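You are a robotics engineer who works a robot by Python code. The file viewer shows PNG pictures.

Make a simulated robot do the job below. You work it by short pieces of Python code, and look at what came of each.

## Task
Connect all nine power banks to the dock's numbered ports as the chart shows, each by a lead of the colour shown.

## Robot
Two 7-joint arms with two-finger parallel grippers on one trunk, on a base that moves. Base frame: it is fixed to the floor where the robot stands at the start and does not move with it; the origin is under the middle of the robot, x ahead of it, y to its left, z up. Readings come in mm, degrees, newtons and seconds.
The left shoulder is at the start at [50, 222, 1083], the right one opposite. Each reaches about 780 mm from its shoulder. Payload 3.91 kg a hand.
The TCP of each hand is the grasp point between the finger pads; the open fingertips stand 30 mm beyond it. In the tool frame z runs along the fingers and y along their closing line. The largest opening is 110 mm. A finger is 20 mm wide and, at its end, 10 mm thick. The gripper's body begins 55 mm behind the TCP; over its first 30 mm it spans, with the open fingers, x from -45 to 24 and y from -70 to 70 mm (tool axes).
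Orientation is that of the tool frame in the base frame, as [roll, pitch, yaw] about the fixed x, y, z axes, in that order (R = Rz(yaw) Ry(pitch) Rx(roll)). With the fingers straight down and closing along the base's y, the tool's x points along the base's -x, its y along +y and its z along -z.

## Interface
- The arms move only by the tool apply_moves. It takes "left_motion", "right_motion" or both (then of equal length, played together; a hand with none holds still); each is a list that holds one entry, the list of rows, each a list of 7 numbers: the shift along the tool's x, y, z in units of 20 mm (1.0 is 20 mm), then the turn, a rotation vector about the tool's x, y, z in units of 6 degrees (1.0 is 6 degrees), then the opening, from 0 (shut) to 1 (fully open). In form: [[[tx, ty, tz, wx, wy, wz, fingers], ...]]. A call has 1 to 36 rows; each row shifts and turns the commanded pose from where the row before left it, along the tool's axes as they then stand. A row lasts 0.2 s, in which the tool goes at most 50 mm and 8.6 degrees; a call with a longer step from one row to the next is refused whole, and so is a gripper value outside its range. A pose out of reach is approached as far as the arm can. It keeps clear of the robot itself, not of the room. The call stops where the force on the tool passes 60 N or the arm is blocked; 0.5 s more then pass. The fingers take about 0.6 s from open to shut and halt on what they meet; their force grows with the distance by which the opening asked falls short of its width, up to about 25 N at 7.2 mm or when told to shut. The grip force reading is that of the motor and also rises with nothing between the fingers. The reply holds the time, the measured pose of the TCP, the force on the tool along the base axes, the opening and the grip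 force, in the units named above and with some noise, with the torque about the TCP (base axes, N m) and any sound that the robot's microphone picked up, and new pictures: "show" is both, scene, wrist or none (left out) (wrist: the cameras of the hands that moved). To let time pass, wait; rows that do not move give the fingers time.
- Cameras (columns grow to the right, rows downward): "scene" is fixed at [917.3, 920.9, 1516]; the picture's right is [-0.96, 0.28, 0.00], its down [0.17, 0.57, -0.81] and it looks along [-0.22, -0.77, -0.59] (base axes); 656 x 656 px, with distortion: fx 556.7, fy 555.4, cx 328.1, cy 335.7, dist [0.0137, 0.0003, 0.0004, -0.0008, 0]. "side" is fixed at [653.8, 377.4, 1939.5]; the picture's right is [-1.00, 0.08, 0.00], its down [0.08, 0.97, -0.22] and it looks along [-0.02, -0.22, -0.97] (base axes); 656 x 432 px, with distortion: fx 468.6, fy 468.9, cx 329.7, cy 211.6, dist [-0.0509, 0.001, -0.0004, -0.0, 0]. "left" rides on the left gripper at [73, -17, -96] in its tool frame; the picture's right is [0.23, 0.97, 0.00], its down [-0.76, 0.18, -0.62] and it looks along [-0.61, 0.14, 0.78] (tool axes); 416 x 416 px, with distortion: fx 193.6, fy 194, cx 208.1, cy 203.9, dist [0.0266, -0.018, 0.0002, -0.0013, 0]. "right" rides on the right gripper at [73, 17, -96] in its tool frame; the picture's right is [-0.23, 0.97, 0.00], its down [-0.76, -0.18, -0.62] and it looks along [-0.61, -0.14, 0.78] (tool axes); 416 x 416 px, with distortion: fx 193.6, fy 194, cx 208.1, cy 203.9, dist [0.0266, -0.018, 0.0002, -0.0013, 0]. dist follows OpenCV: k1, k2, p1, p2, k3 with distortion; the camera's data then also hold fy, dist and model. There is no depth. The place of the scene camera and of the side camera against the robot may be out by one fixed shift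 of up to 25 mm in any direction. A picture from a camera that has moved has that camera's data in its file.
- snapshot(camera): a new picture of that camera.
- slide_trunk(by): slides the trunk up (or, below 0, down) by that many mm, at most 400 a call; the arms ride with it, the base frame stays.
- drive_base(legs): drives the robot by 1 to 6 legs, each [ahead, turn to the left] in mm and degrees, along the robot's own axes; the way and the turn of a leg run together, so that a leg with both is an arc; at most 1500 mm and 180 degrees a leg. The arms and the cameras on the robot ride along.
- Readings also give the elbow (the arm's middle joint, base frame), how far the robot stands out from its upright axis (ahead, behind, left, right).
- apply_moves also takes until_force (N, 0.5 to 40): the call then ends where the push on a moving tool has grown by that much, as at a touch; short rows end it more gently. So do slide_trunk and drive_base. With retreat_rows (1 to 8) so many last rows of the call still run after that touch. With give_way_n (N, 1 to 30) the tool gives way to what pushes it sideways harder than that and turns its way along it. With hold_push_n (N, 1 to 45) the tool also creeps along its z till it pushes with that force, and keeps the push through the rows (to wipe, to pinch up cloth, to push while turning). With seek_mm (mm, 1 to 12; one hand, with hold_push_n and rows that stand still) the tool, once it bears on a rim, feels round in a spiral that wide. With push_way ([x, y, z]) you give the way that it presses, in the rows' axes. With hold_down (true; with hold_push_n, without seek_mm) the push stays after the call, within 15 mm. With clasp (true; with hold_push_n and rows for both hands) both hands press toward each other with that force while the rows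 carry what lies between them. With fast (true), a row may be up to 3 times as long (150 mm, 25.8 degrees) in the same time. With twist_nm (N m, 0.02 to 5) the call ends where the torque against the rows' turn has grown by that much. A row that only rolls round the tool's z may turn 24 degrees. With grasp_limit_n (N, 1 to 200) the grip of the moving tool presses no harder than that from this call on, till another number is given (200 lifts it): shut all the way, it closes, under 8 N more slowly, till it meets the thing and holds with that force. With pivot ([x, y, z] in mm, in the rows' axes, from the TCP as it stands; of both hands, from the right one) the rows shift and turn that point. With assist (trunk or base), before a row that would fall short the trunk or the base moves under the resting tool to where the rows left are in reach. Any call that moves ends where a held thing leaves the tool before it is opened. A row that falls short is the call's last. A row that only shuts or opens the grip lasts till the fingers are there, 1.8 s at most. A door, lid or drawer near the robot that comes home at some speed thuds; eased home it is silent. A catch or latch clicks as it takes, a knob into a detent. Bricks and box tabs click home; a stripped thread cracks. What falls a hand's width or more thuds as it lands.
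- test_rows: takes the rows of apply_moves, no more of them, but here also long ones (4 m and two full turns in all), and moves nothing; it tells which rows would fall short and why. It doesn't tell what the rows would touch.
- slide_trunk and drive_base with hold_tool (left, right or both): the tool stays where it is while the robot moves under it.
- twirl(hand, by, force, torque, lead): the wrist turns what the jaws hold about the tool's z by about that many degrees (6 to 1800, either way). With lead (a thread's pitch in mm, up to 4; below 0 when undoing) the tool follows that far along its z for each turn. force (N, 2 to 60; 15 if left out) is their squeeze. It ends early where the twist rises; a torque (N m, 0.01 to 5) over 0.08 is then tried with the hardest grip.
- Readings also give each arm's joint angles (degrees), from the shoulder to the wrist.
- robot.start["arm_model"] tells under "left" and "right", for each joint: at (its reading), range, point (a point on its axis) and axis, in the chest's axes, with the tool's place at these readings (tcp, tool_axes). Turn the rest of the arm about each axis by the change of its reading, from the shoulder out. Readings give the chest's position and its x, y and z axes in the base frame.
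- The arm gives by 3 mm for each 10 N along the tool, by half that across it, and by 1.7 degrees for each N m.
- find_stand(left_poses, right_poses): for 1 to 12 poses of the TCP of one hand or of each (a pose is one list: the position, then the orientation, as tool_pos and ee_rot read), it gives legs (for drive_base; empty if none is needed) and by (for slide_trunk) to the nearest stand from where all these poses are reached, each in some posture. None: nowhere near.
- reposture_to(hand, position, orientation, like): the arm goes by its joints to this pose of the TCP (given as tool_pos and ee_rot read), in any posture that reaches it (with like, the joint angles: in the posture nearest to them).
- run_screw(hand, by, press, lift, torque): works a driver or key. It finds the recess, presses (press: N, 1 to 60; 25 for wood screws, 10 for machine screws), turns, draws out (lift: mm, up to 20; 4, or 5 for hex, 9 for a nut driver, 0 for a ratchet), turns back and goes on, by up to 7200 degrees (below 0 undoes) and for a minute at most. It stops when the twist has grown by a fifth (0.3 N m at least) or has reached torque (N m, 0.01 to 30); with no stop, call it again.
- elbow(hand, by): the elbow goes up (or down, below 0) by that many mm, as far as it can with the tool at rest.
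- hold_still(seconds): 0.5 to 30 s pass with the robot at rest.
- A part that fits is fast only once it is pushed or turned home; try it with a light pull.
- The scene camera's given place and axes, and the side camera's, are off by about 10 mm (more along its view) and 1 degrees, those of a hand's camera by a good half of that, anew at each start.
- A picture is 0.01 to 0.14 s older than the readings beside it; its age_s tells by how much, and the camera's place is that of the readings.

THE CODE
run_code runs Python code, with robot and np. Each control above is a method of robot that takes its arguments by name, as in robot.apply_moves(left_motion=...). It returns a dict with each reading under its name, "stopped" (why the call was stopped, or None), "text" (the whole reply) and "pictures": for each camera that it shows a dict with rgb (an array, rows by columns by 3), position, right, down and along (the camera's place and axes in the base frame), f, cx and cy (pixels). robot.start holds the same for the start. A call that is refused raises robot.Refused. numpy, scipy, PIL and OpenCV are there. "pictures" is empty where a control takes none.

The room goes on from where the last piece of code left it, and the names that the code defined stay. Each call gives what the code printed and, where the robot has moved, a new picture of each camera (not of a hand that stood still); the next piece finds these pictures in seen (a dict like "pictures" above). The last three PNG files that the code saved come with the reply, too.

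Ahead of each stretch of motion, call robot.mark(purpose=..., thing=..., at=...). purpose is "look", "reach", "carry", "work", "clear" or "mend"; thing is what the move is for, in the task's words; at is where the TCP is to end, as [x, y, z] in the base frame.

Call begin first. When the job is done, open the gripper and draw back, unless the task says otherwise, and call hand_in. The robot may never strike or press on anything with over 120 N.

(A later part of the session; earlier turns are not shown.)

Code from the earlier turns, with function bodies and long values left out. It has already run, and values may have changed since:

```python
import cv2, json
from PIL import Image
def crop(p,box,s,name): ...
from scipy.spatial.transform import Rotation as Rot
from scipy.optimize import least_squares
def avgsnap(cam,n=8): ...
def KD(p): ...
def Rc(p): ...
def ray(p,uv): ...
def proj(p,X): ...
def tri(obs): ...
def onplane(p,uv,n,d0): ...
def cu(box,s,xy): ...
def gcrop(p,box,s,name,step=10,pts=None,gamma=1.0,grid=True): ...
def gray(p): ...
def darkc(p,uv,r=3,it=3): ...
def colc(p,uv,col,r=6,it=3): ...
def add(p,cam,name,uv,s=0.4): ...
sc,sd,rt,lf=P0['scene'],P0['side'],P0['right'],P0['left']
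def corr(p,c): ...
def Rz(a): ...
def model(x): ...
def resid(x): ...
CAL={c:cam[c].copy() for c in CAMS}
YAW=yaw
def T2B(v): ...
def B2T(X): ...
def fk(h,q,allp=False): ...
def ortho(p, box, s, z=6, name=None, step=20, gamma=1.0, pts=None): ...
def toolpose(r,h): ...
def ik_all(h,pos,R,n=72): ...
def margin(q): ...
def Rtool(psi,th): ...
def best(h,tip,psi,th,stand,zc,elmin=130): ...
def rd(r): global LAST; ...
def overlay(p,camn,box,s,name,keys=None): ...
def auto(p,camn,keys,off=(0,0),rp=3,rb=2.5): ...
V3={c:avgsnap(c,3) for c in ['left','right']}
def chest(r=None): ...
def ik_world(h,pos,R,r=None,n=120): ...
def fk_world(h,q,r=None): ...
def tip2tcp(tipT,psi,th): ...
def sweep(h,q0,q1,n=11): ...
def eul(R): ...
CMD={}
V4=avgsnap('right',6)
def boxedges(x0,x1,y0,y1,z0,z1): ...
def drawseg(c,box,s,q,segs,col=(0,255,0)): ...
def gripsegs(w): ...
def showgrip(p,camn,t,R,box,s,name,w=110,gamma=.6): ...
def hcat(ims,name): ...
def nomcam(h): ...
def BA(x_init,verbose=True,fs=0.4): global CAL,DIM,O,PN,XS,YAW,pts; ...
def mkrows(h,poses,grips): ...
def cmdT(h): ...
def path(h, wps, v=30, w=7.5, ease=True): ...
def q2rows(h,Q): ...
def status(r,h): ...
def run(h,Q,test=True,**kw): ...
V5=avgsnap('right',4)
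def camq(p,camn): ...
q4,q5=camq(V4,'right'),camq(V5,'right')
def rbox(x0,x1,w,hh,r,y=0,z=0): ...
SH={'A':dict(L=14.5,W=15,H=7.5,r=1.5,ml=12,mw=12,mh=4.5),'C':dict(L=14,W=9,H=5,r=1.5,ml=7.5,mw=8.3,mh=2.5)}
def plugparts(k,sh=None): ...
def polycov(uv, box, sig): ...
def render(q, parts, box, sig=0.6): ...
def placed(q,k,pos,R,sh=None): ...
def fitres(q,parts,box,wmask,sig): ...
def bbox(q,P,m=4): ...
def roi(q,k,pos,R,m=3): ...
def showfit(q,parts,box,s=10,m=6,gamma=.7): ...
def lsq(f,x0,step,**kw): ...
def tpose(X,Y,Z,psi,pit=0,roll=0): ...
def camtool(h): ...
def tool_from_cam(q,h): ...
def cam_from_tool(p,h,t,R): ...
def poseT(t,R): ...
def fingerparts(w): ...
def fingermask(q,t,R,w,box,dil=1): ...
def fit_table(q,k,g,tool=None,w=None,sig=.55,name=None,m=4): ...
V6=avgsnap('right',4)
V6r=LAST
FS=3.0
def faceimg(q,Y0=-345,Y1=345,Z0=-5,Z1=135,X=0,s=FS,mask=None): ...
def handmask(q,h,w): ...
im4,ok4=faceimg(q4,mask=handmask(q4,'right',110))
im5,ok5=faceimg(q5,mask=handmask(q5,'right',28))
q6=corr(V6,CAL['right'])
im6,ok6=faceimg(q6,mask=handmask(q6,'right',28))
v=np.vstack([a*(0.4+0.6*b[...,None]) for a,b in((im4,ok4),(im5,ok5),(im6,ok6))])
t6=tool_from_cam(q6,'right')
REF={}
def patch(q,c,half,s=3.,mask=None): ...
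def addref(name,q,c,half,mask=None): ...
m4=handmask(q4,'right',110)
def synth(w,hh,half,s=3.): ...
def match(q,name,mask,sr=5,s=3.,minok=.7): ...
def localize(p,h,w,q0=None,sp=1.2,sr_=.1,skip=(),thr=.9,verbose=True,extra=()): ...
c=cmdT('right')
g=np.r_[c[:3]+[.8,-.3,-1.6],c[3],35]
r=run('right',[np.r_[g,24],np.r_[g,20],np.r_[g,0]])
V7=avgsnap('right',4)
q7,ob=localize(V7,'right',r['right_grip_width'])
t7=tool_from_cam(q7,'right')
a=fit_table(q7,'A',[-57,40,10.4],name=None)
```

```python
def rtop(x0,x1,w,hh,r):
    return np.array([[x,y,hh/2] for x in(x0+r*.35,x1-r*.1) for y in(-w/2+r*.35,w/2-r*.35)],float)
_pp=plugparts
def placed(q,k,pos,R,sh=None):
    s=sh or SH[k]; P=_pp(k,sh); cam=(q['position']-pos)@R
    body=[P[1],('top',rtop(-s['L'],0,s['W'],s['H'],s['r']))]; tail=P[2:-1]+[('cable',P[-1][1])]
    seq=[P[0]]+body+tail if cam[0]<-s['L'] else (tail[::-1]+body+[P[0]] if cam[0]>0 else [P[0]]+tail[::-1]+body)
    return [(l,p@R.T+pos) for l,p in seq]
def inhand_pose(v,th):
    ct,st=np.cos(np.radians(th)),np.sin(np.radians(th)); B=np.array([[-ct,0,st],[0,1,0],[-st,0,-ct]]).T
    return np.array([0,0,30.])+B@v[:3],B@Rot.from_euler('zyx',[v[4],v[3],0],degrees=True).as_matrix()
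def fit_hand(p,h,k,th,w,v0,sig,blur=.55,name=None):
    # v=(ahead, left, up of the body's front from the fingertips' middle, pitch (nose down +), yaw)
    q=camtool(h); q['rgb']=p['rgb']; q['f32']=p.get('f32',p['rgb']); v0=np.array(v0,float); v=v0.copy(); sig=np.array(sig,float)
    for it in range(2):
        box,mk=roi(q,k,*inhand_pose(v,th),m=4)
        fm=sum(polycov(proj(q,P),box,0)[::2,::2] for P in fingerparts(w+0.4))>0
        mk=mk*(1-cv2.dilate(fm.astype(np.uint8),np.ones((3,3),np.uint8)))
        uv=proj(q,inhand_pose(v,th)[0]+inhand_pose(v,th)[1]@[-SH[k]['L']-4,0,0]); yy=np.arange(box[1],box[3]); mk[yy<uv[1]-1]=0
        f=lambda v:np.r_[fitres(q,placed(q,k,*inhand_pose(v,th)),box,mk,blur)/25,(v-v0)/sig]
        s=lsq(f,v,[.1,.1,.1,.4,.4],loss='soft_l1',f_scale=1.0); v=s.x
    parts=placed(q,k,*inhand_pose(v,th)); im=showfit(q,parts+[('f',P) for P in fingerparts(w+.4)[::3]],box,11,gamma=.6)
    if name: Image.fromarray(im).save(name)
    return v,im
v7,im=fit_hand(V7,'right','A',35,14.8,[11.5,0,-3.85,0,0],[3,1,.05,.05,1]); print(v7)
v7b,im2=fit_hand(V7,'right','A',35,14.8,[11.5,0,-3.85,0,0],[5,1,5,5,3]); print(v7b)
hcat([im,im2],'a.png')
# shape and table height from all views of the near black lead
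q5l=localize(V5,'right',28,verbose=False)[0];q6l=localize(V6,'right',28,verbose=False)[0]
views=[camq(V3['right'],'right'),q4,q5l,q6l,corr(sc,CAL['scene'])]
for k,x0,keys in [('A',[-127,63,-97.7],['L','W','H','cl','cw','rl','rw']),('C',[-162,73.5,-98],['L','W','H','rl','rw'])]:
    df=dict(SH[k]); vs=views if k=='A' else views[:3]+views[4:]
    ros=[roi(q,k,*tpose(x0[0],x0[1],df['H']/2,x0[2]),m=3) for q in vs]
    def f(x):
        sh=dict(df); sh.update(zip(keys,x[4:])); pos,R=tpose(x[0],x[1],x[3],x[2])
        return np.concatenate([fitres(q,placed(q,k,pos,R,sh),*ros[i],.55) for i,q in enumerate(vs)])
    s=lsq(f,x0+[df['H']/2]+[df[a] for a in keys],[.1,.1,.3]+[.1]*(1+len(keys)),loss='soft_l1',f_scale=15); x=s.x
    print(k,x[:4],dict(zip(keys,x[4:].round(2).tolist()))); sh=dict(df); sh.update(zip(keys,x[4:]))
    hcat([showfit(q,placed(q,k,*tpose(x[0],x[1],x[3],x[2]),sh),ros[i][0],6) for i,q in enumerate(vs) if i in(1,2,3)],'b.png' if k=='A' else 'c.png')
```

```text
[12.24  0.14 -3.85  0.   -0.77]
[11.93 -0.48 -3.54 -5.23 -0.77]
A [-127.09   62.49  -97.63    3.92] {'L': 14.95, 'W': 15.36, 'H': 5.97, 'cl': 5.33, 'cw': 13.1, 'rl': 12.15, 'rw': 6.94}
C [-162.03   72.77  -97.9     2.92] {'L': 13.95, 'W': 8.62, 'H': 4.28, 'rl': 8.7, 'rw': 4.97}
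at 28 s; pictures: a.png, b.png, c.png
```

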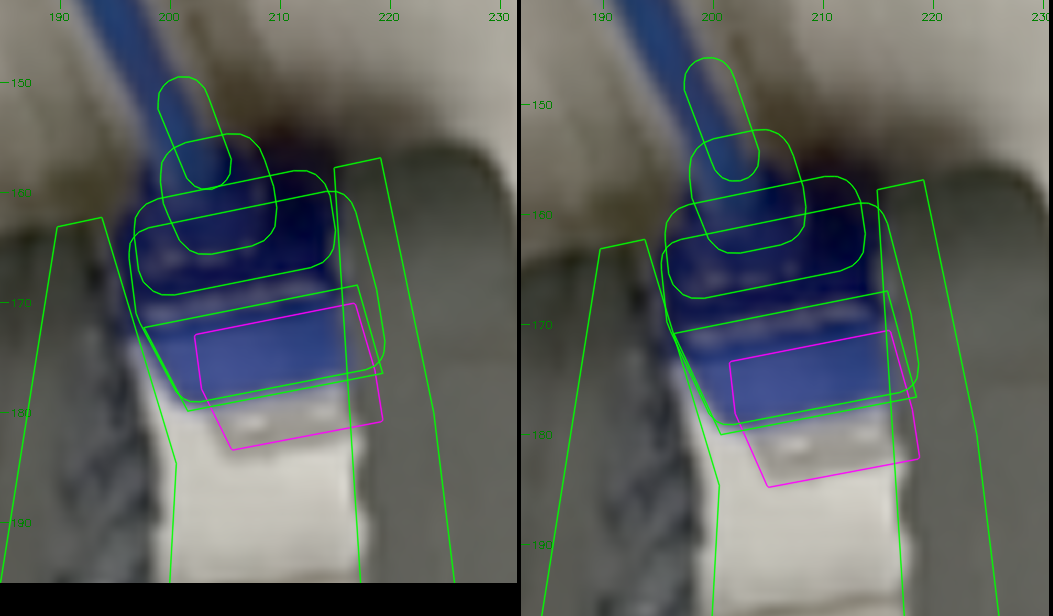

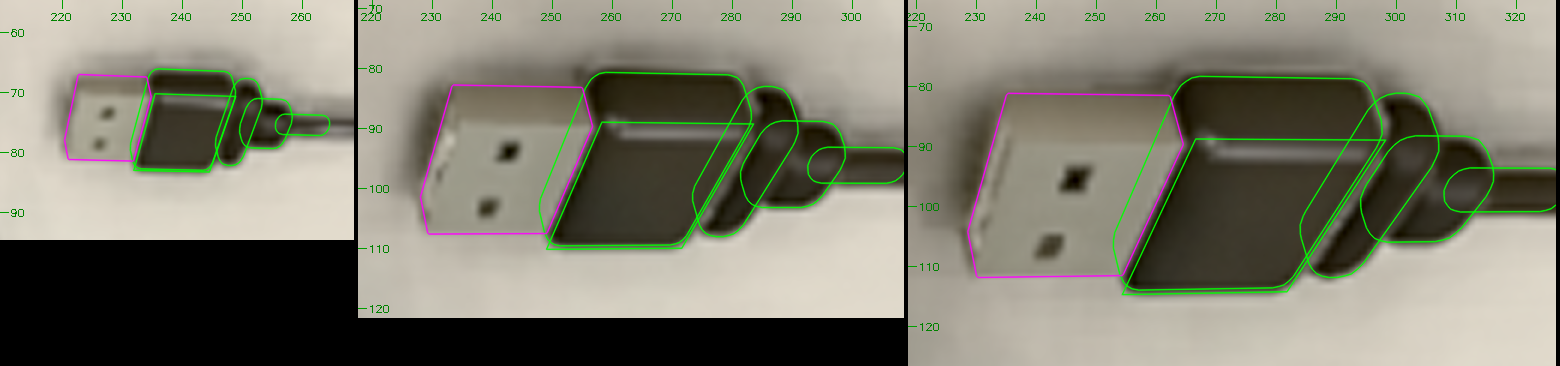

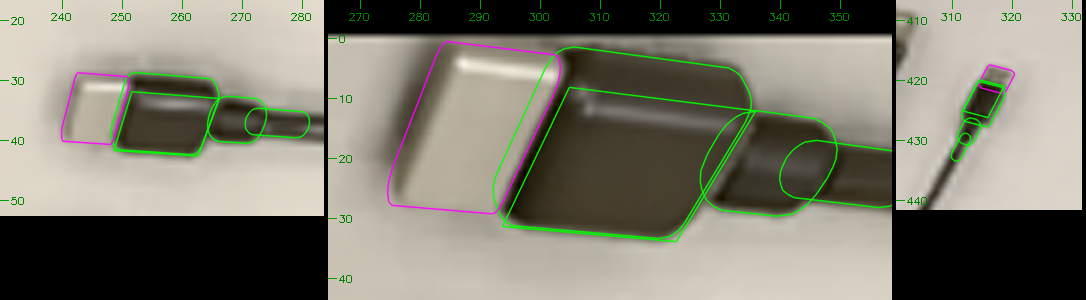

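```python
SH['A'].update(L=15,W=15.4,H=6.5,r=1.5,cl=5.2,cw=13.1,rl=12,rw=6.9); SH['C'].update(L=13.8,W=8.6,H=4.4,r=1.3,rl=8.6,rw=4.9)
ZT=0.7
def rtop(x0,x1,w,hh,r):
    return np.array([[x,y,hh/2] for x in(x0+r*.5,x1-r*.5) for y in(-w/2+r*.45,w/2-r*.45)],float)
def way(h,vT): return (CMD[h][1].T@Rz(YAW)@np.array(vT,float)).tolist()
robot.mark(purpose='mend',thing='blue lead for 7-J, big plug: deeper grip',at=tip2tcp((-65.5,39,6.5),10.4,35)[0].tolist())
c=cmdT('right'); f=np.array([np.cos(np.radians(c[3])),np.sin(np.radians(c[3])),0])
Q=[np.r_[c,22]]+[np.r_[c[:3]+f*d,c[3:],22] for d in(1.5,3,3,3,3,3)]
r=run('right',Q,hold_push_n=2,push_way=way('right',[0,0,-1])); print(r['text'])
V8=avgsnap('right',4); V8r=r
q8,ob=localize(V8,'right',22); t8=tool_from_cam(q8,'right'); print(poseT(*t8))
v8,im=fit_hand(V8,'right','A',35,22,[9.3,0,-2.45,0,0],[3,1,.05,.05,1],name='a.png'); print(v8)
```

```text
t=29.4 right cmd [-65.07  39.5    7.92  10.35  35.  ] meas-cmd [ 0.1 -1.4  1.3] [-0.2 -0.1  0.1] F [-1.2 -2.3  2.1] w 21.7 gf 0.0 q [74, 14, -114, 82, 36, -61, 100] stop: None
time: 29.4
left_tool_pos: [545.5, 440.6, 1398.8]
left_ee_rot: [-180.0, 0.1, 168.0]
left_force: [-0.7, 0.6, 0.9]
left_mean force: [-0.13, 0.2, 0.1]
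left_wrist_torque: [-0.01, -0.01, 0.03]
left_grip_width: 110.1
left_grip_force: 0.1
left_joint angles: [156.4, 36.7, -94.6, 96.4, -29.3, 115.3, -107.6]
left_elbow: [513.6, 690.8, 1449.5]
right_tool_pos: [781.7, 189.6, 831.8]
right_ee_rot: [-179.7, 35.1, 163.3]
right_force: [-2.1, -1.5, 2.1]
right_mean force: [-1.6, -0.47, 2.4]
right_wrist_torque: [0.03, 0.04, 0.0]
right_grip_width: 21.7
right_grip_force: 0.0
right_joint angles: [73.8, 13.7, -114.5, 82.0, 36.1, -61.1, 100.4]
right_elbow: [550.9, 10.7, 1130.9]
right joints allow a turn about the tool's z of: [130.0, -290.0]
trunk travel left (down, up): [-463.0, 20.0]
robot x, y, heading: [283.5, 347.8, -12.0]
stands out: [546.0, 293.0, 447.0, 345.0]
chest position: [284.3, 346.4, 1221.6]
chest axes: [[0.9782, -0.2077, 0.0004], [0.2077, 0.9782, 0.0001], [-0.0004, 0.0, 1.0]]
stops so far: 2
 loc t2(0.93 -0.1 -0.1) t5(0.97 0.0 0.0) t6(0.93 0.0 -0.0) | shift [0.45 0.12 0.06] [-0.    0.01 -0.01]
[-64.24  38.2    6.99  10.44  35.12  -0.3 ]
[ 7.64 -0.16 -2.48 -0.04 -0.58]
at 29 s; pictures: scene, right, side, a.png
```

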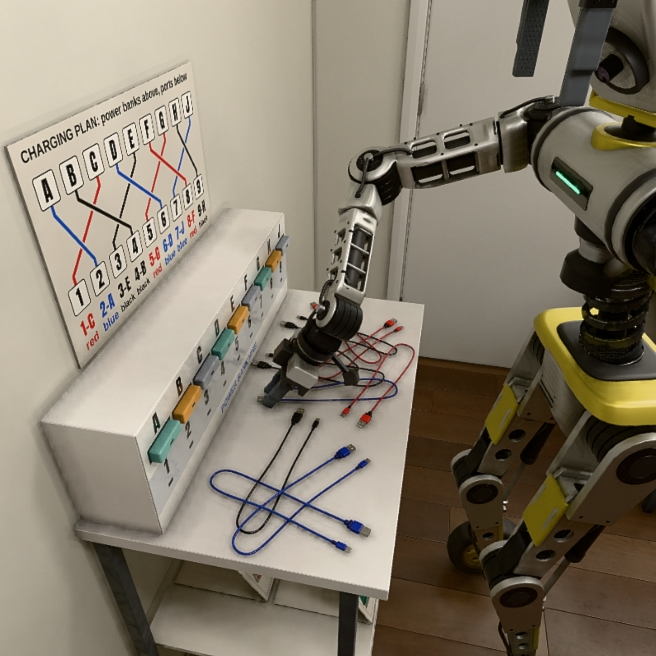

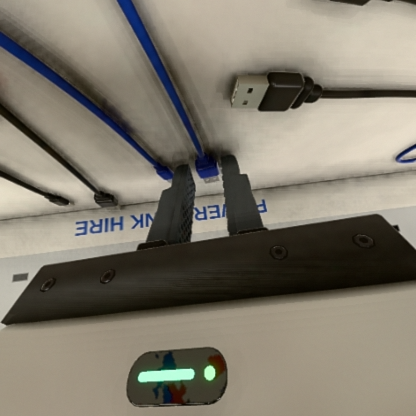

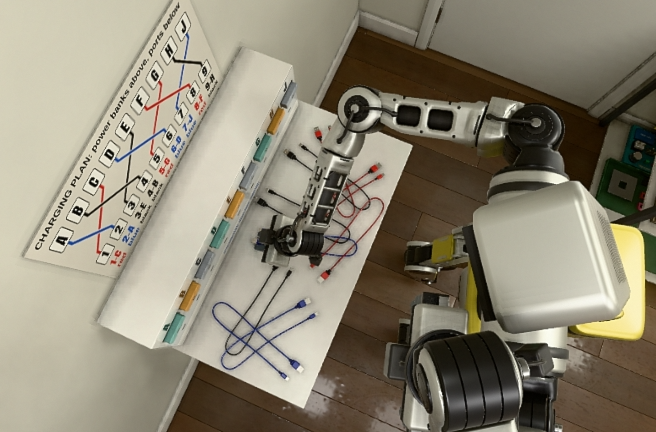

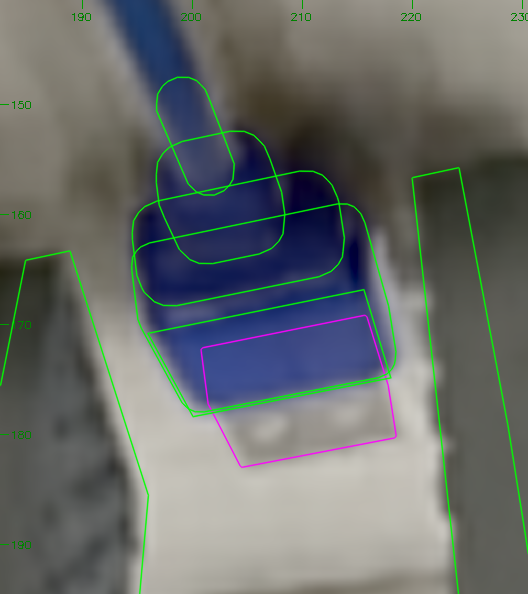

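```python
LM={'K3A':('A',np.array([-127.09,62.49,-97.63]))}
def fit_table(q,k,g,tool=None,w=None,sig=.55,name=None,m=3,coarse=True,z=None):
    x=np.array(g,float); z=ZT+SH[k]['H']/2 if z is None else z
    for it,sg in enumerate((1.5,sig)):
        if it==0 and not coarse: continue
        box,mk=roi(q,k,*tpose(x[0],x[1],z,x[2]),m=m+3-3*it)
        if tool is not None: mk=mk*(1-fingermask(q,*tool,w,box,2))
        qq=q
        if it==0: qq=dict(q); qq['f32']=cv2.GaussianBlur(np.asarray(q.get('f32',q['rgb']),np.float32),(0,0),1.4)
        f=lambda x:fitres(qq,placed(q,k,*tpose(x[0],x[1],z,x[2])),box,mk,sg)
        s=lsq(f,x,[.15,.15,.5],loss='soft_l1',f_scale=15); x=s.x
    im=showfit(q,placed(q,k,*tpose(x[0],x[1],z,x[2])),box,int(np.clip(400/max(box[2]-box[0]+12,box[3]-box[1]+12),4,14)))
    if name: Image.fromarray(im).save(name)
    return x,np.sqrt((s.fun**2).mean()),im
def localize(p,h,w,q0=None,sp=1.2,sr_=.1,skip=(),thr=.9,verbose=True,lm=()):
    q0=q0 or corr(p,CAL[h]); mask=handmask(p,h,w); q=q0
    for it in range(2):
        ob=[]
        for n in REF:
            if n in skip: continue
            m=match(q,n,mask,sr=5 if it==0 else 2,minok=.95 if n[0] in 'pb' else .7)
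            if m and m[1]>thr: ob.append((n,m[0],.15 if m[1]>.96 and m[2]>.95 else .3,m[1],REF[n]['c']))
        for n in lm:
            k,g=LM[n]; x=fit_table(q,k,g,tool_from_cam(q,h),w)[0]; z=ZT+SH[k]['H']/2
            cen=lambda x:np.array([x[0]-8*np.cos(np.radians(x[2])),x[1]-8*np.sin(np.radians(x[2])),z])
            ob.append((n,proj(q,T2B(cen(x))),.35,1,cen(g)))
        if not ob:
            if verbose: print('no features')
            return q0,[]
        X=T2B(np.array([o[4] for o in ob])); U=np.array([o[1] for o in ob]); sg=np.array([o[2] for o in ob])[:,None]
        f=lambda c:np.r_[((proj(corr(q0,c),X)-U)/sg).ravel(),c[:3]/sp,c[3:]/sr_]
        s=least_squares(f,np.zeros(6),loss='soft_l1',f_scale=1.5); q=corr(q0,s.x)
    if verbose:
        e=proj(q,X)-U; print(' loc',' '.join('%s(%.2f %.1f %.1f)'%(o[0],o[3],*a) for o,a in zip(ob,e)),'| shift',((q['position']-q0['position'])@Rz(YAW)).round(2),s.x[3:].round(2))
    return q,ob
for V,w in((V5,28),(V6,28),(V7,14.8),(V8,22)):
    q,ob=localize(V,'right',w,lm=['K3A']); t=tool_from_cam(q,'right'); print(poseT(*t), fit_table(q,'A',[-57.3,40,10.4],t,w,coarse=False)[0])
```

```text
loc t2(0.96 -0.1 -0.0) t5(0.97 0.0 -0.0) t6(0.94 -0.0 0.1) K3A(1.00 -0.0 -0.0) | shift [ 0.32 -1.02 -0.65] [ 0.01 -0.01 -0.01]
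[-83.89  34.68  25.08  10.89  35.01   0.24] [-57.45  40.1    9.52]
 loc t2(0.93 -0.1 0.0) t5(0.97 0.0 -0.0) t6(0.93 0.0 -0.0) K3A(1.00 0.0 -0.0) | shift [ 0.16 -0.64 -1.8 ] [ 0.03 -0.01  0.02]
[-67.99  38.54   7.9   10.39  34.98   0.13] [-57.15  39.98   9.09]
 loc t5(0.97 0.0 0.0) t6(0.93 0.0 0.0) K3A(1.00 -0.1 -0.1) | shift [ 0.12 -1.41 -1.18] [-0.01  0.02 -0.04]
[-68.14  38.08   7.27  10.53  35.09  -0.2 ] [-55.64  39.73  11.04]
 loc t2(0.93 -0.1 -0.0) t5(0.97 0.0 0.0) t6(0.93 0.0 -0.0) K3A(1.00 -0.0 -0.0) | shift [0.38 0.13 0.06] [-0.01  0.01 -0.02]
[-64.31  38.22   6.99  10.45  35.12  -0.31] [-55.96  39.44   9.39]
at 29 s; pictures: none, as the robot has not moved
```

```python
def setcmd(h,t,keepR=True):
    R=CMD[h][1] if keepR else t[1]; tip=t[0]+30*t[1][:,2]; CMD[h]=(tip-30*R[:,2],R)
setcmd('right',t); c=cmdT('right'); print(c)
robot.mark(purpose='reach',thing='blue lead for 7-J, big plug',at=CMD['right'][0].tolist())
g=np.r_[c[:3]-f*0.7+[0,0,.1],c[3:]] if isinstance(f,np.ndarray) else np.r_[c[:3]-[.69,.12,-.1],c[3:]]
r=run('right',[np.r_[g,19],np.r_[g,0]])
V9=avgsnap('right',4)
q9,ob=localize(V9,'right',r['right_grip_width'],lm=['K3A']); t9=tool_from_cam(q9,'right'); P9=poseT(*t9); print(P9)
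v9,im9=fit_hand(V9,'right','A',35,r['right_grip_width'],[9.3,0,ZT+3.25-P9[2],0,0],[3,1,.05,.05,1]); print(v9)
setcmd('right',t9)
tg=[-32,-144,63,0,35,0]
robot.mark(purpose='carry',thing='blue lead, big plug to port 7',at=tip2tcp(tg[:3],0,35)[0].tolist())
r=run('right',path('right',[[-70,30,35,9,35,0],[-70,-50,65,4,35,0],[-52,-130,64,0,35,0],tg],v=24))
V10=avgsnap('right',4)
q10,ob=localize(V10,'right',r['right_grip_width']); t10=tool_from_cam(q10,'right'); print(poseT(*t10))
v10,im10=fit_hand(V10,'right','A',35,r['right_grip_width'],v9,[.5,.5,.5,5,1]); print(v10)
hcat([im9,im10],'a.png'); gcrop(V10,(100,100,330,270),5,'b.png')
```

```text
[-64.31  38.22   6.99  10.35  35.  ]
t=30.2 right cmd [-65.    38.09   7.09  10.35  35.  ] meas-cmd [0.3 0.5 1.3] [-0.1 -0.3  0.1] F [1.2 1.8 3.5] w 14.8 gf 24.8 q [74, 14, -114, 82, 36, -61, 101] stop: None
 loc t4(0.94 -0.1 -0.2) t5(0.97 0.0 0.1) t6(0.92 0.0 0.0) K3A(1.00 -0.0 -0.1) | shift [-0.22 -0.59 -0.46] [-0.01  0.01 -0.05]
[-65.03  38.62   7.11  10.49  35.24  -0.13]
[ 9.19 -0.46 -3.16 -0.01 -1.58]
t=32.7 right cmd [ -32. -144.   63.   -0.   35.] meas-cmd [1.1 1.4 0.5] [-0.2 -0.1  0.3] F [-0.   0.2 -0.1] w 14.8 gf 24.8 q [83, 45, -116, 104, 36, -61, 99] stop: None
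 loc d8(0.98 0.1 -0.0) t3(0.94 0.2 -0.1) t4(0.96 -0.0 -0.3) t5(0.95 0.2 -0.1) t6(0.91 0.2 -0.1) p5(0.99 -0.1 0.1) p6(0.99 -0.1 0.0) p8(0.99 -0.0 0.0) p9(0.99 0.0 -0.0) | shift [ 0.44 -0.48  0.16] [0.06 0.01 0.02]
[ -29.99 -143.53   63.15    0.24   35.19   -0.16]
[ 9.14 -1.33 -3.11 -2.7  -3.57]
at 33 s; pictures: scene, right, side, a.png, b.png
```

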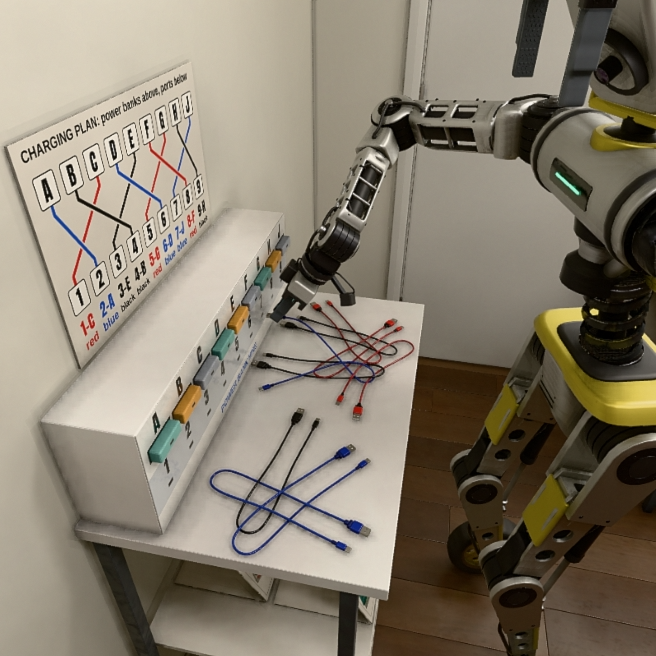

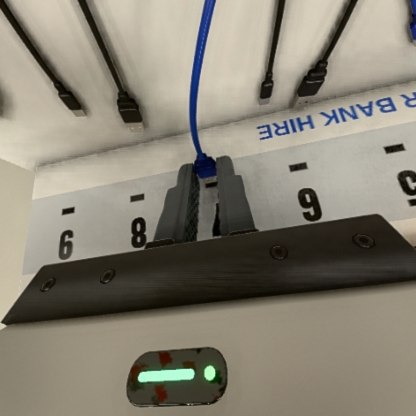

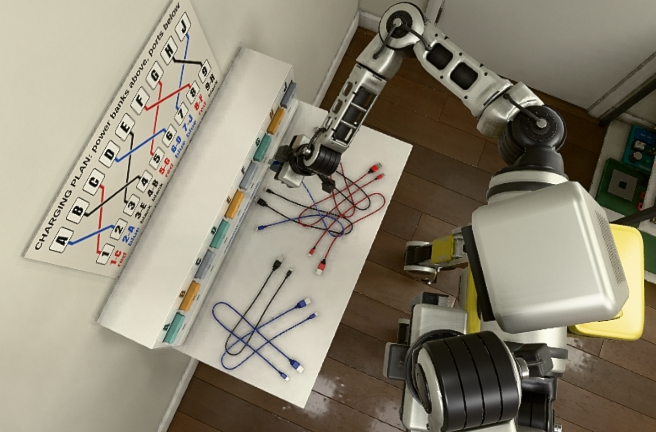

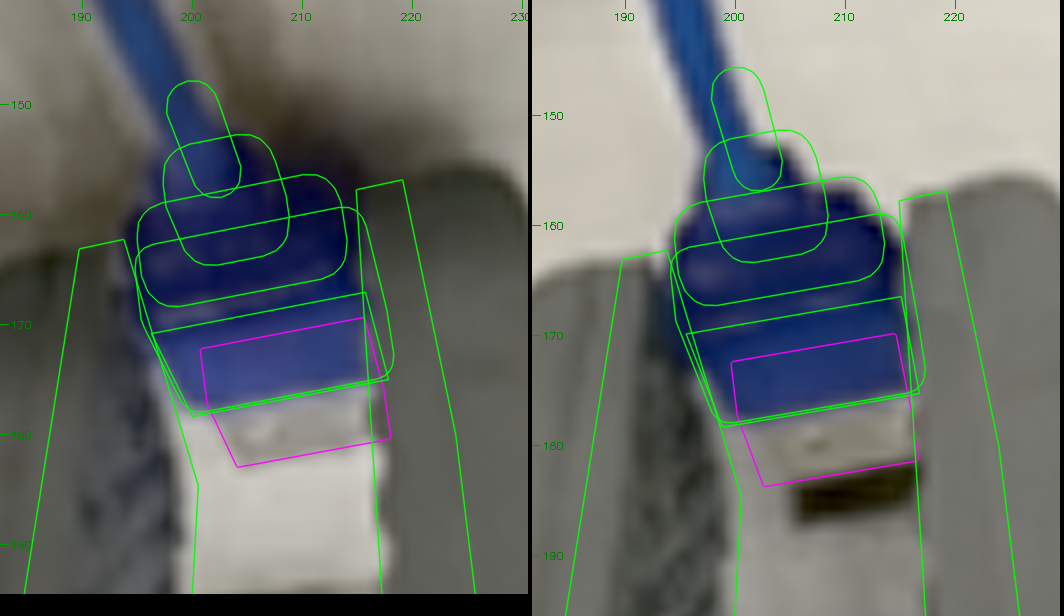

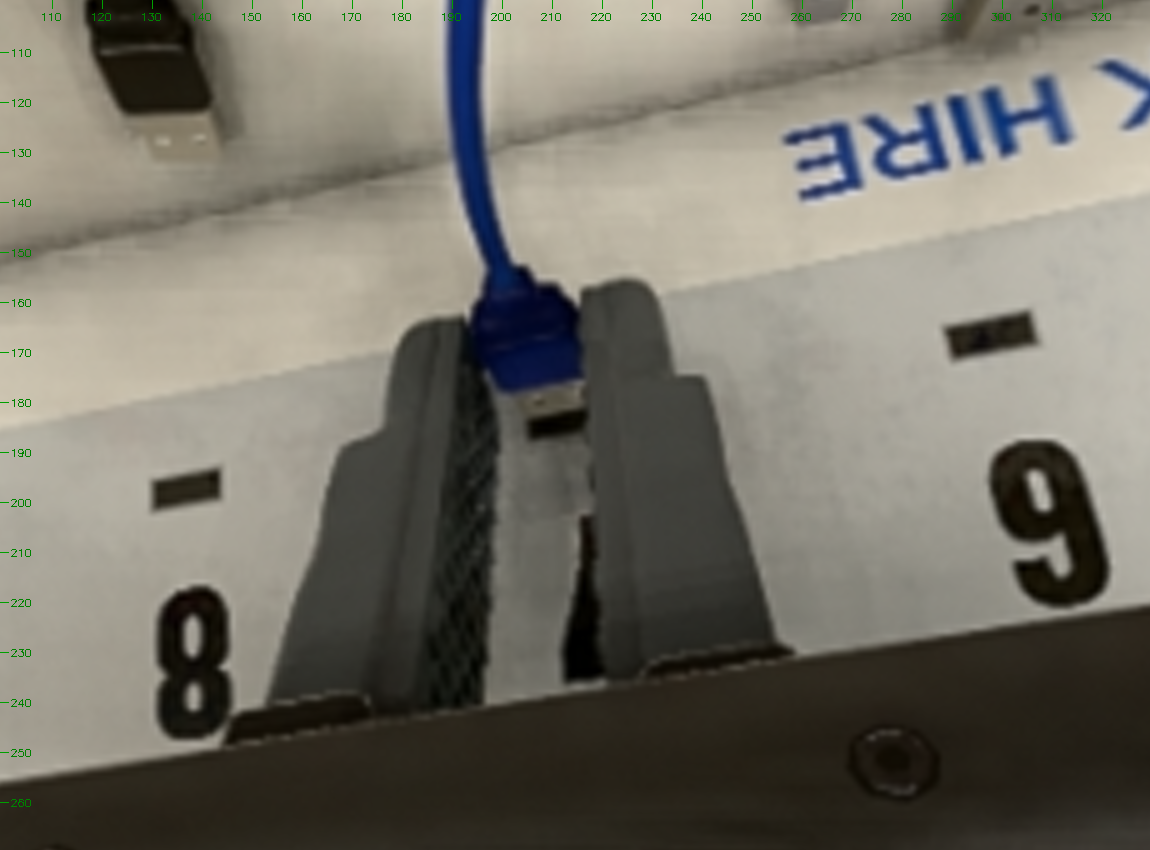

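```python
m10=handmask(V10,'right',14.8)
print([addref('d%d'%k,q10,(0,(5-k)*72,92.5),(10,16),m10) for k in (6,9)])
print(proj(q10,T2B([[0,-144-6.7,62.8],[0,-144+6.7,62.8]])))
setcmd('right',t10); c=cmdT('right'); print(c)
robot.mark(purpose='work',thing='push blue big plug into port 7',at=tip2tcp((-9,-144,63.1),0,35)[0].tolist())
xs=[-27,-24,-22]+list(np.arange(-21,-8.4,1.0))
Q=[[x,-143.8,63.15,0,35,0] for x in xs]
r=run('right',Q,until_force=7)
V11=avgsnap('right',4)
q11,ob=localize(V11,'right',r['right_grip_width']); t11=tool_from_cam(q11,'right'); print(poseT(*t11))
hcat([gcrop(V10,(180,145,235,200),9,None,gamma=.6),gcrop(V11,(180,145,235,200),9,None,gamma=.6)],'a.png')
```

```text
[False, False]
[[205.59 187.38]
 [220.52 184.56]]
[ -29.99 -143.53   63.15   -0.     35.  ]
t=36.3 right cmd [  -9.   -143.8    63.15   -0.     35.  ] meas-cmd [-5.2 -0.3 -0.4] [-0.1 -0.1  0.4] F [-6.8 -0.   2.3] w 14.8 gf 24.4 q [83, 44, -116, 100, 38, -59, 96] stop: None
 loc d8(0.98 0.1 -0.1) t3(0.94 0.1 0.0) t4(0.96 -0.0 -0.2) t5(0.94 0.2 0.0) t6(0.91 0.2 0.0) p6(0.99 -0.1 0.1) p8(0.99 0.0 0.0) p9(1.00 -0.0 -0.0) | shift [-0.01 -0.73 -0.22] [0.06 0.04 0.  ]
[ -13.82 -143.78   62.47    0.32   34.93   -0.18]
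at 36 s; pictures: scene, right, side, a.png
```

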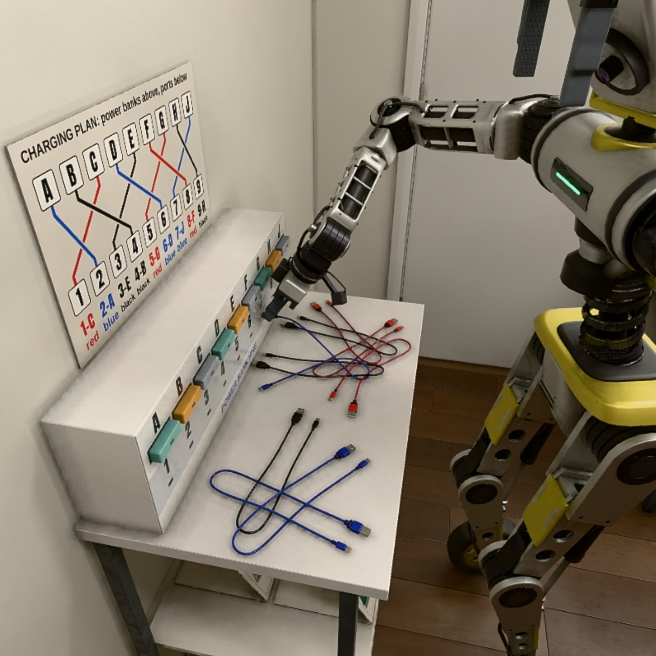

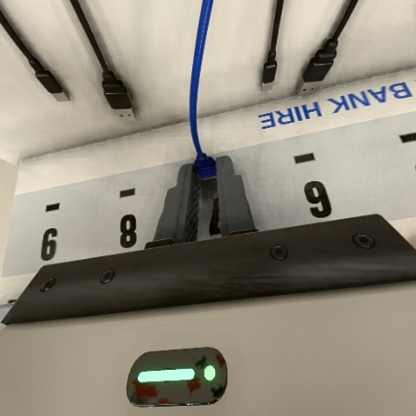

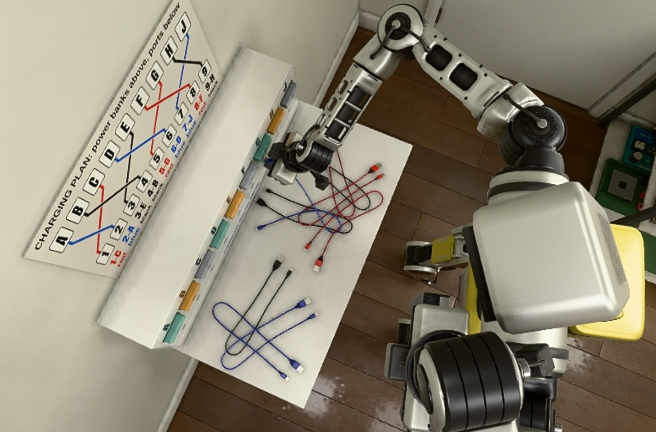

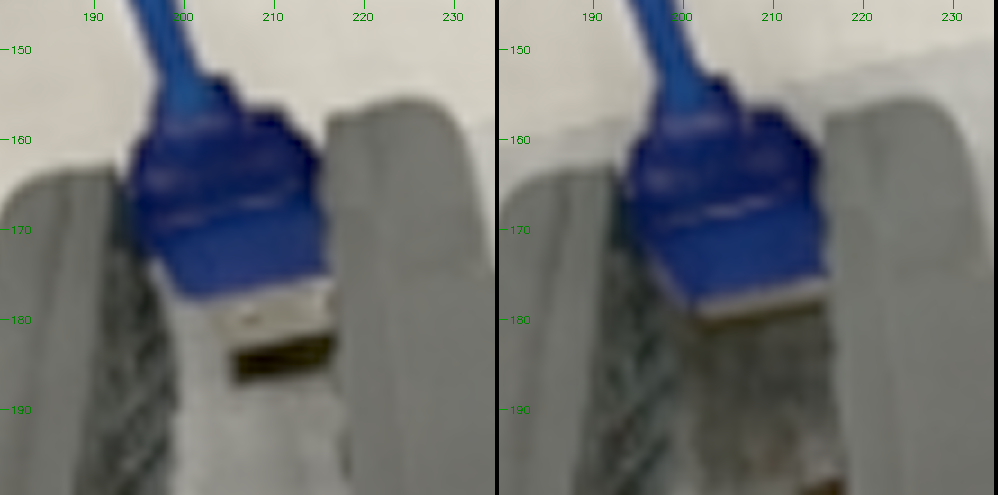

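```python
print(r['text']); print([k for k in r.keys()][20:])
```

```text
time: 36.3
left_tool_pos: [545.3, 439.5, 1399.2]
left_ee_rot: [-180.0, 0.1, 168.0]
left_force: [0.4, 0.5, -0.4]
left_wrist_torque: [0.03, 0.0, -0.02]
left_grip_width: 110.1
left_grip_force: 0.0
left_joint angles: [156.5, 36.6, -94.6, 96.2, -29.3, 115.5, -107.7]
left_elbow: [508.6, 690.1, 1449.6]
right_tool_pos: [744.3, 7.3, 885.3]
right_ee_rot: [-179.9, 35.1, 153.1]
right_force: [-6.1, 3.1, 2.3]
right_wrist_torque: [0.03, 0.1, -0.03]
right_grip_width: 14.8
right_grip_force: 24.4
right_joint angles: [83.0, 43.7, -115.6, 99.8, 38.1, -58.6, 96.2]
right_elbow: [468.9, -115.2, 1182.9]
right joints allow a turn about the tool's z of: [160.0, -290.0]
trunk travel left (down, up): [-463.0, 20.0]
robot x, y, heading: [283.5, 347.9, -12.0]
stands out: [549.0, 293.0, 447.0, 486.0]
chest position: [283.7, 346.7, 1219.3]
chest axes: [[0.9782, -0.2077, 0.0009], [0.2077, 0.9782, -0.0003], [-0.0008, 0.0005, 1.0]]
stops so far: 2
['trunk travel left (down, up)', 'robot x, y, heading', 'stands out', 'chest position', 'chest axes', 'stops so far', 'pictures']
at 36 s; pictures: none, as the robot has not moved
```

```python
def status(r,h):
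    t,R=toolpose(r,h); c,Rc_=CMD[h]; F=np.array(r.get(h+'_mean force',r[h+'_force']))@Rz(YAW)
    print('t=%.1f'%r['time'],h,'cmd',cmdT(h).round(2),'meas-cmd',((t-c)@Rz(YAW)).round(1),np.degrees(Rot.from_matrix(R@Rc_.T).as_rotvec()@Rz(YAW)).round(1),'F',F.round(1),'w',r[h+'_grip_width'],'gf',r[h+'_grip_force'],'q',np.round(r[h+'_joint angles']).astype(int).tolist(),'stop:',r['stopped'])
    for l in r['text'].split('\n'):
        if not l.startswith(('time','left_','right_','trunk travel','robot x','stands out','chest','stops so far','right joints allow','left joints allow')): print('  >',l)
r=run('right',[np.r_[cmdT('right'),0]]*8,hold_push_n=14,push_way=way('right',[1,0,0]))
V12=avgsnap('right',4)
q12,ob=localize(V12,'right',r['right_grip_width']); t12=tool_from_cam(q12,'right'); print(poseT(*t12))
hcat([gcrop(V11,(180,145,235,200),9,None,gamma=.6),gcrop(V12,(180,145,235,200),9,None,gamma=.6)],'a.png')
```

```text
t=38.1 right cmd [  -9.   -143.8    63.15   -0.     35.  ] meas-cmd [-3.5  0.5  0.7] [-0.2  0.4  0.2] F [-11.8  -1.3   3.9] w 14.8 gf 24.6 q [83, 43, -115, 99, 39, -58, 95] stop: None
 loc d8(0.98 0.2 -0.1) t3(0.93 0.1 0.0) t4(0.96 -0.0 -0.2) t5(0.94 0.2 -0.0) t6(0.91 0.2 -0.0) p6(0.99 -0.1 0.1) p8(0.99 0.1 0.0) p9(1.00 -0.1 0.0) | shift [-0.61 -0.05  0.11] [ 0.05  0.03 -0.09]
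[ -11.71 -143.51   62.59    0.23   34.52   -0.29]
at 38 s; pictures: scene, side, a.png
```

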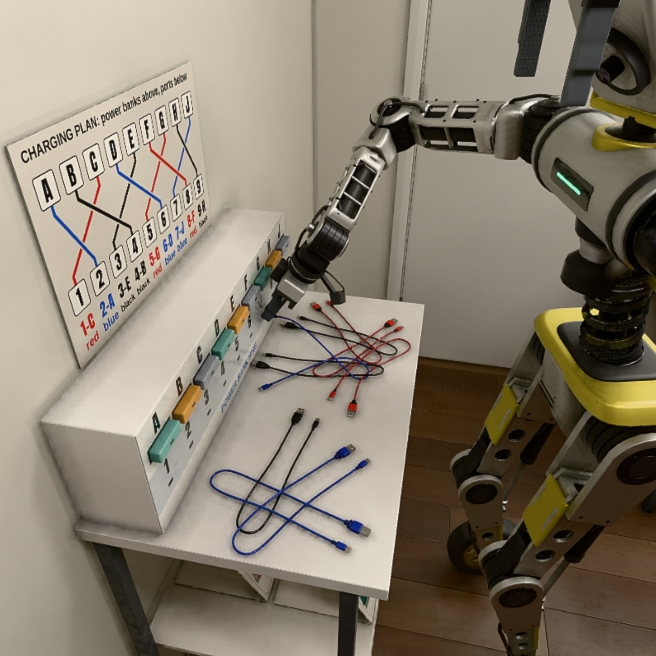

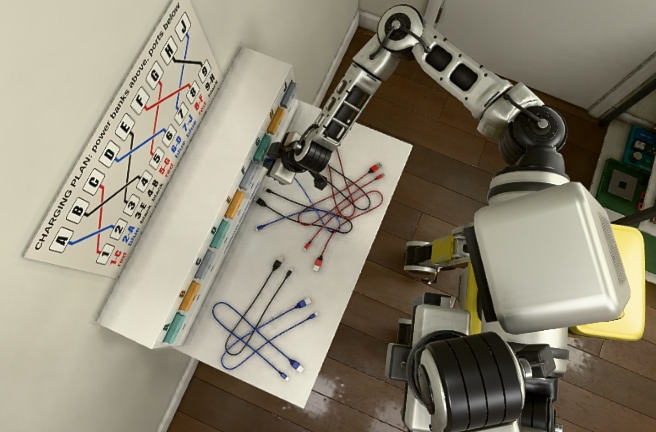

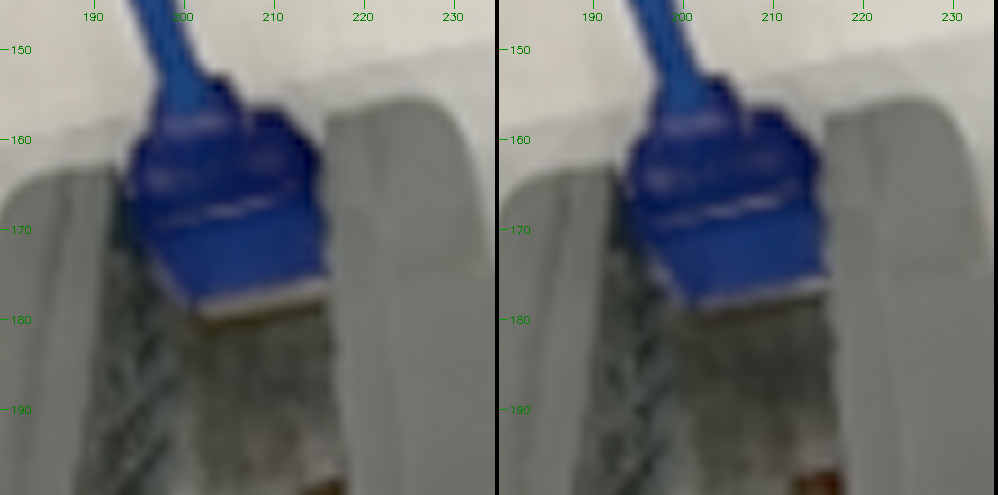

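```python
c=cmdT('right')
r=run('right',[np.r_[c+[0,0,.75,0,0],0]]+[np.r_[c+[0,0,1.5,0,0],0]]*7,hold_push_n=20,push_way=way('right',[1,0,0]))
print(np.array(r['right_force'])@Rz(YAW))
V13=avgsnap('right',4)
q13,ob=localize(V13,'right',r['right_grip_width']); t13=tool_from_cam(q13,'right'); print(poseT(*t13))
s13=avgsnap('scene',4)
hcat([gcrop(V12,(180,145,235,200),9,None,gamma=.6),gcrop(V13,(180,145,235,200),9,None,gamma=.6)],'a.png')
gcrop(s13,(235,260,320,340),10,'b.png',gamma=.7)
```

```text
t=40.2 right cmd [  -9.   -143.8    64.65   -0.     35.  ] meas-cmd [-0.9  1.  -0.3] [-0.2  0.9  0.1] F [-19.2  -1.2   1.9] w 14.9 gf 24.9 q [83, 43, -115, 98, 40, -58, 94] stop: None
[-20.72  -2.38   1.9 ]
 loc d8(0.98 0.1 -0.1) t3(0.93 0.1 -0.0) t4(0.96 -0.1 -0.2) t5(0.94 0.2 -0.1) t6(0.91 0.2 -0.0) p6(0.99 -0.1 0.1) p8(0.99 0.0 0.0) p9(1.00 -0.0 -0.0) | shift [ 0.6  -0.04  0.35] [ 0.04  0.06 -0.  ]
[  -9.65 -143.44   62.7     0.09   34.04   -0.23]
at 40 s; pictures: scene, side, a.png, b.png
```

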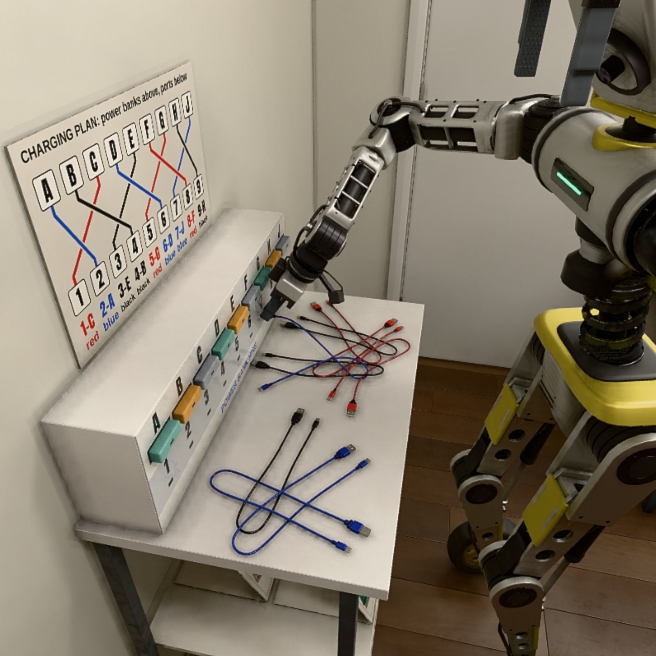

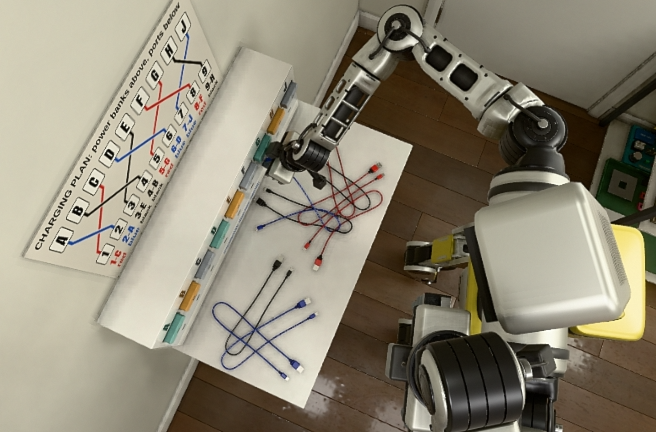

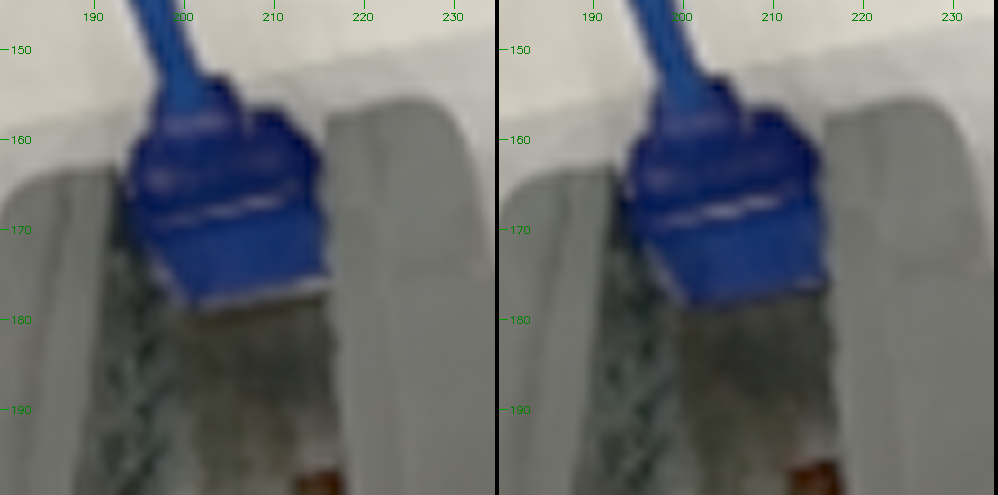

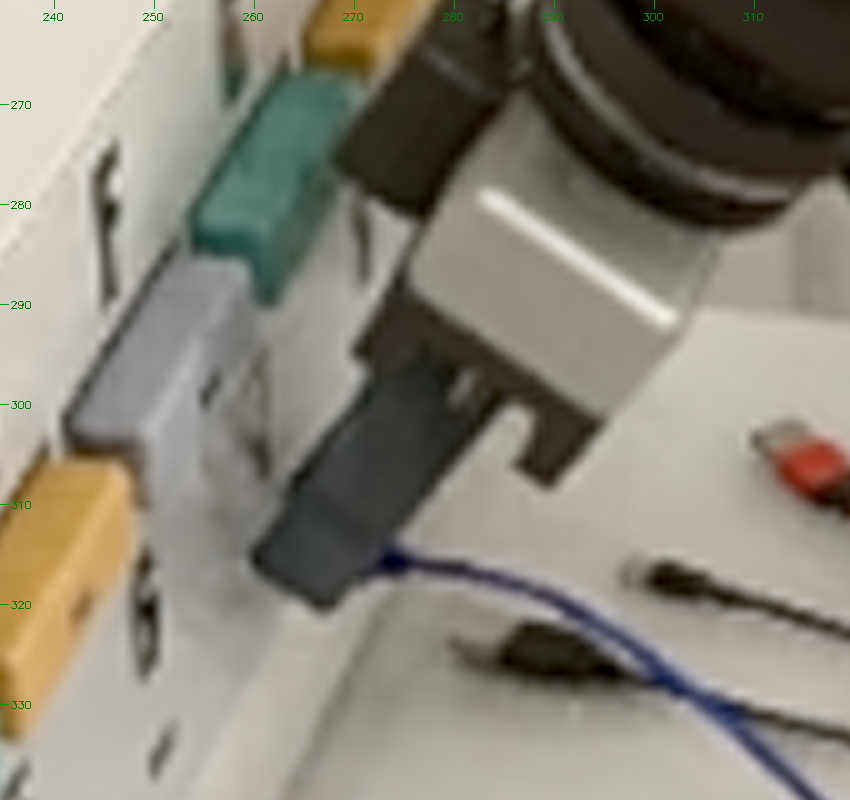

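```python
c=cmdT('right')
r=run('right',[np.r_[c+[-d,0,-1.5*d/10,0,0],0] for d in(3,6,8.5,10,10,10)])
V14=avgsnap('right',2)
q14,ob=localize(V14,'right',r['right_grip_width']); t14=tool_from_cam(q14,'right'); print(poseT(*t14))
```

```text
t=41.4 right cmd [ -19.   -143.8    63.15   -0.     35.  ] meas-cmd [8.6 0.9 0.7] [ 0.2 -0.1  0.3] F [-2.7  1.4  1.7] w 14.8 gf 24.9 q [82, 44, -115, 99, 38, -58, 96] stop: None
 loc d8(0.98 0.1 -0.1) t3(0.93 0.1 -0.1) t4(0.96 -0.1 -0.3) t5(0.94 0.2 -0.1) t6(0.91 0.2 -0.0) p6(0.99 -0.1 0.1) p8(0.99 0.0 0.0) p9(1.00 -0.0 -0.0) | shift [-0.23  0.61 -0.32] [ 0.07  0.08 -0.04]
[  -9.7  -143.49   62.45    0.22   35.04    0.05]
at 41 s; pictures: scene, side
```

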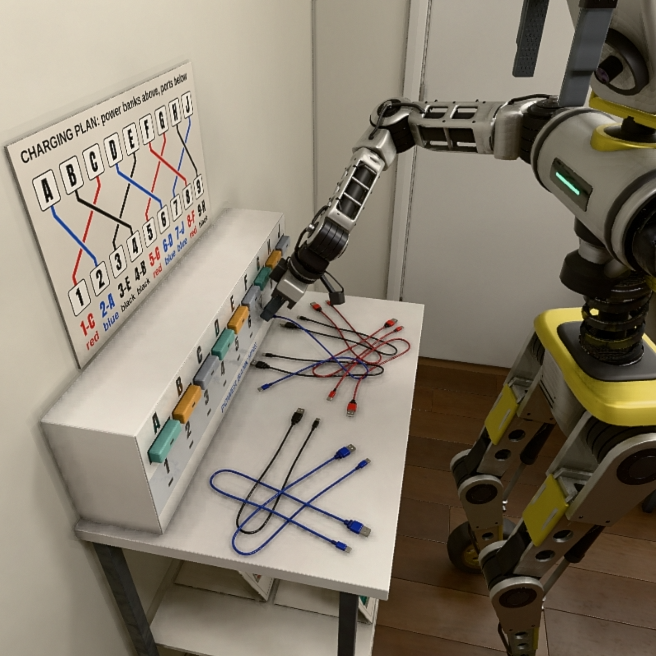

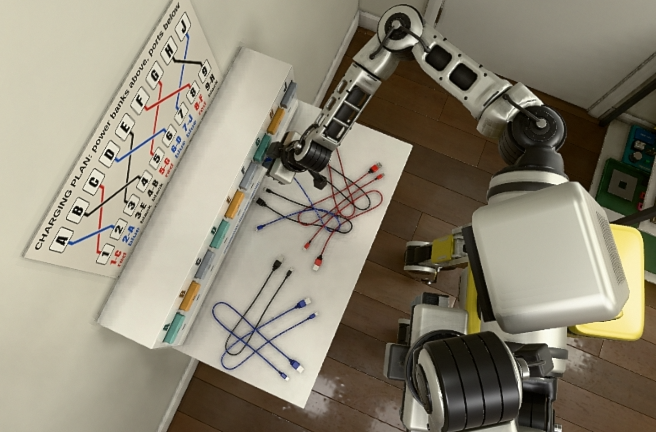

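```python
c=cmdT('right')
r=run('right',[np.r_[c+[-d,0,0,0,0],0] for d in(2,3.4,3.4,3.4)])
V15=avgsnap('right',2)
q15,ob=localize(V15,'right',r['right_grip_width']); t15=tool_from_cam(q15,'right'); P=poseT(*t15); print(P)
FX=(np.array(r['right_mean force'])@Rz(YAW))[0]
if P[0]>-10.3:
    robot.mark(purpose='clear',thing='blue big plug in port 7',at=tip2tcp((-60,-144,110),0,35)[0].tolist())
    c=cmdT('right'); c[0]+=FX/1.8; 
    r=run('right',[np.r_[c,0],np.r_[c,26],np.r_[c,26]]); 
    V16=avgsnap('right',3); q16,ob=localize(V16,'right',26); t16=tool_from_cam(q16,'right'); print(poseT(*t16)); setcmd('right',t16)
    gcrop(V16,(170,140,245,200),10,'a.png',gamma=.6)
sS=avgsnap('scene',4); sD=avgsnap('side',4)
ortho(corr(sS,CAL['scene']),(-340,20,-360,360),2,z=4,name='b.png',step=40)
```

```text
t=42.4 right cmd [ -22.4  -143.8    63.15   -0.     35.  ] meas-cmd [12.   0.4  0.1] [ 0.1 -0.5  0.3] F [3.3 1.4 0.4] w 14.8 gf 24.6 q [82, 44, -115, 99, 37, -59, 96] stop: None
 loc d8(0.98 0.1 -0.1) t3(0.93 0.1 -0.0) t4(0.96 -0.1 -0.3) t5(0.93 0.2 -0.1) t6(0.91 0.2 -0.0) p6(0.99 -0.1 0.1) p8(0.99 0.0 0.0) p9(1.00 -0.0 -0.0) | shift [ 0.19 -0.26 -0.23] [0.06 0.04 0.  ]
[  -9.72 -143.49   62.33    0.21   35.48    0.08]
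t=43.3 right cmd [ -20.59 -143.8    63.15   -0.     35.  ] meas-cmd [ 8.7  0.1 -1.3] [0.1 0.  0.2] F [ 0.1 -0.1 -0.2] w 25.8 gf 0.0 q [82, 44, -115, 99, 38, -58, 96] stop: None
 loc d8(0.97 0.1 0.0) t3(0.93 0.1 0.1) t4(0.96 -0.0 -0.2) t5(0.93 0.2 -0.0) t6(0.91 0.2 0.0) p6(0.99 -0.1 0.1) p8(0.99 0.0 0.0) p9(1.00 -0.0 -0.0) | shift [ 0.41 -0.58 -0.83] [ 0.07  0.04 -0.01]
[ -10.5  -144.58   61.36    0.18   35.     -0.03]
at 43 s; pictures: scene, right, side, a.png, b.png
```

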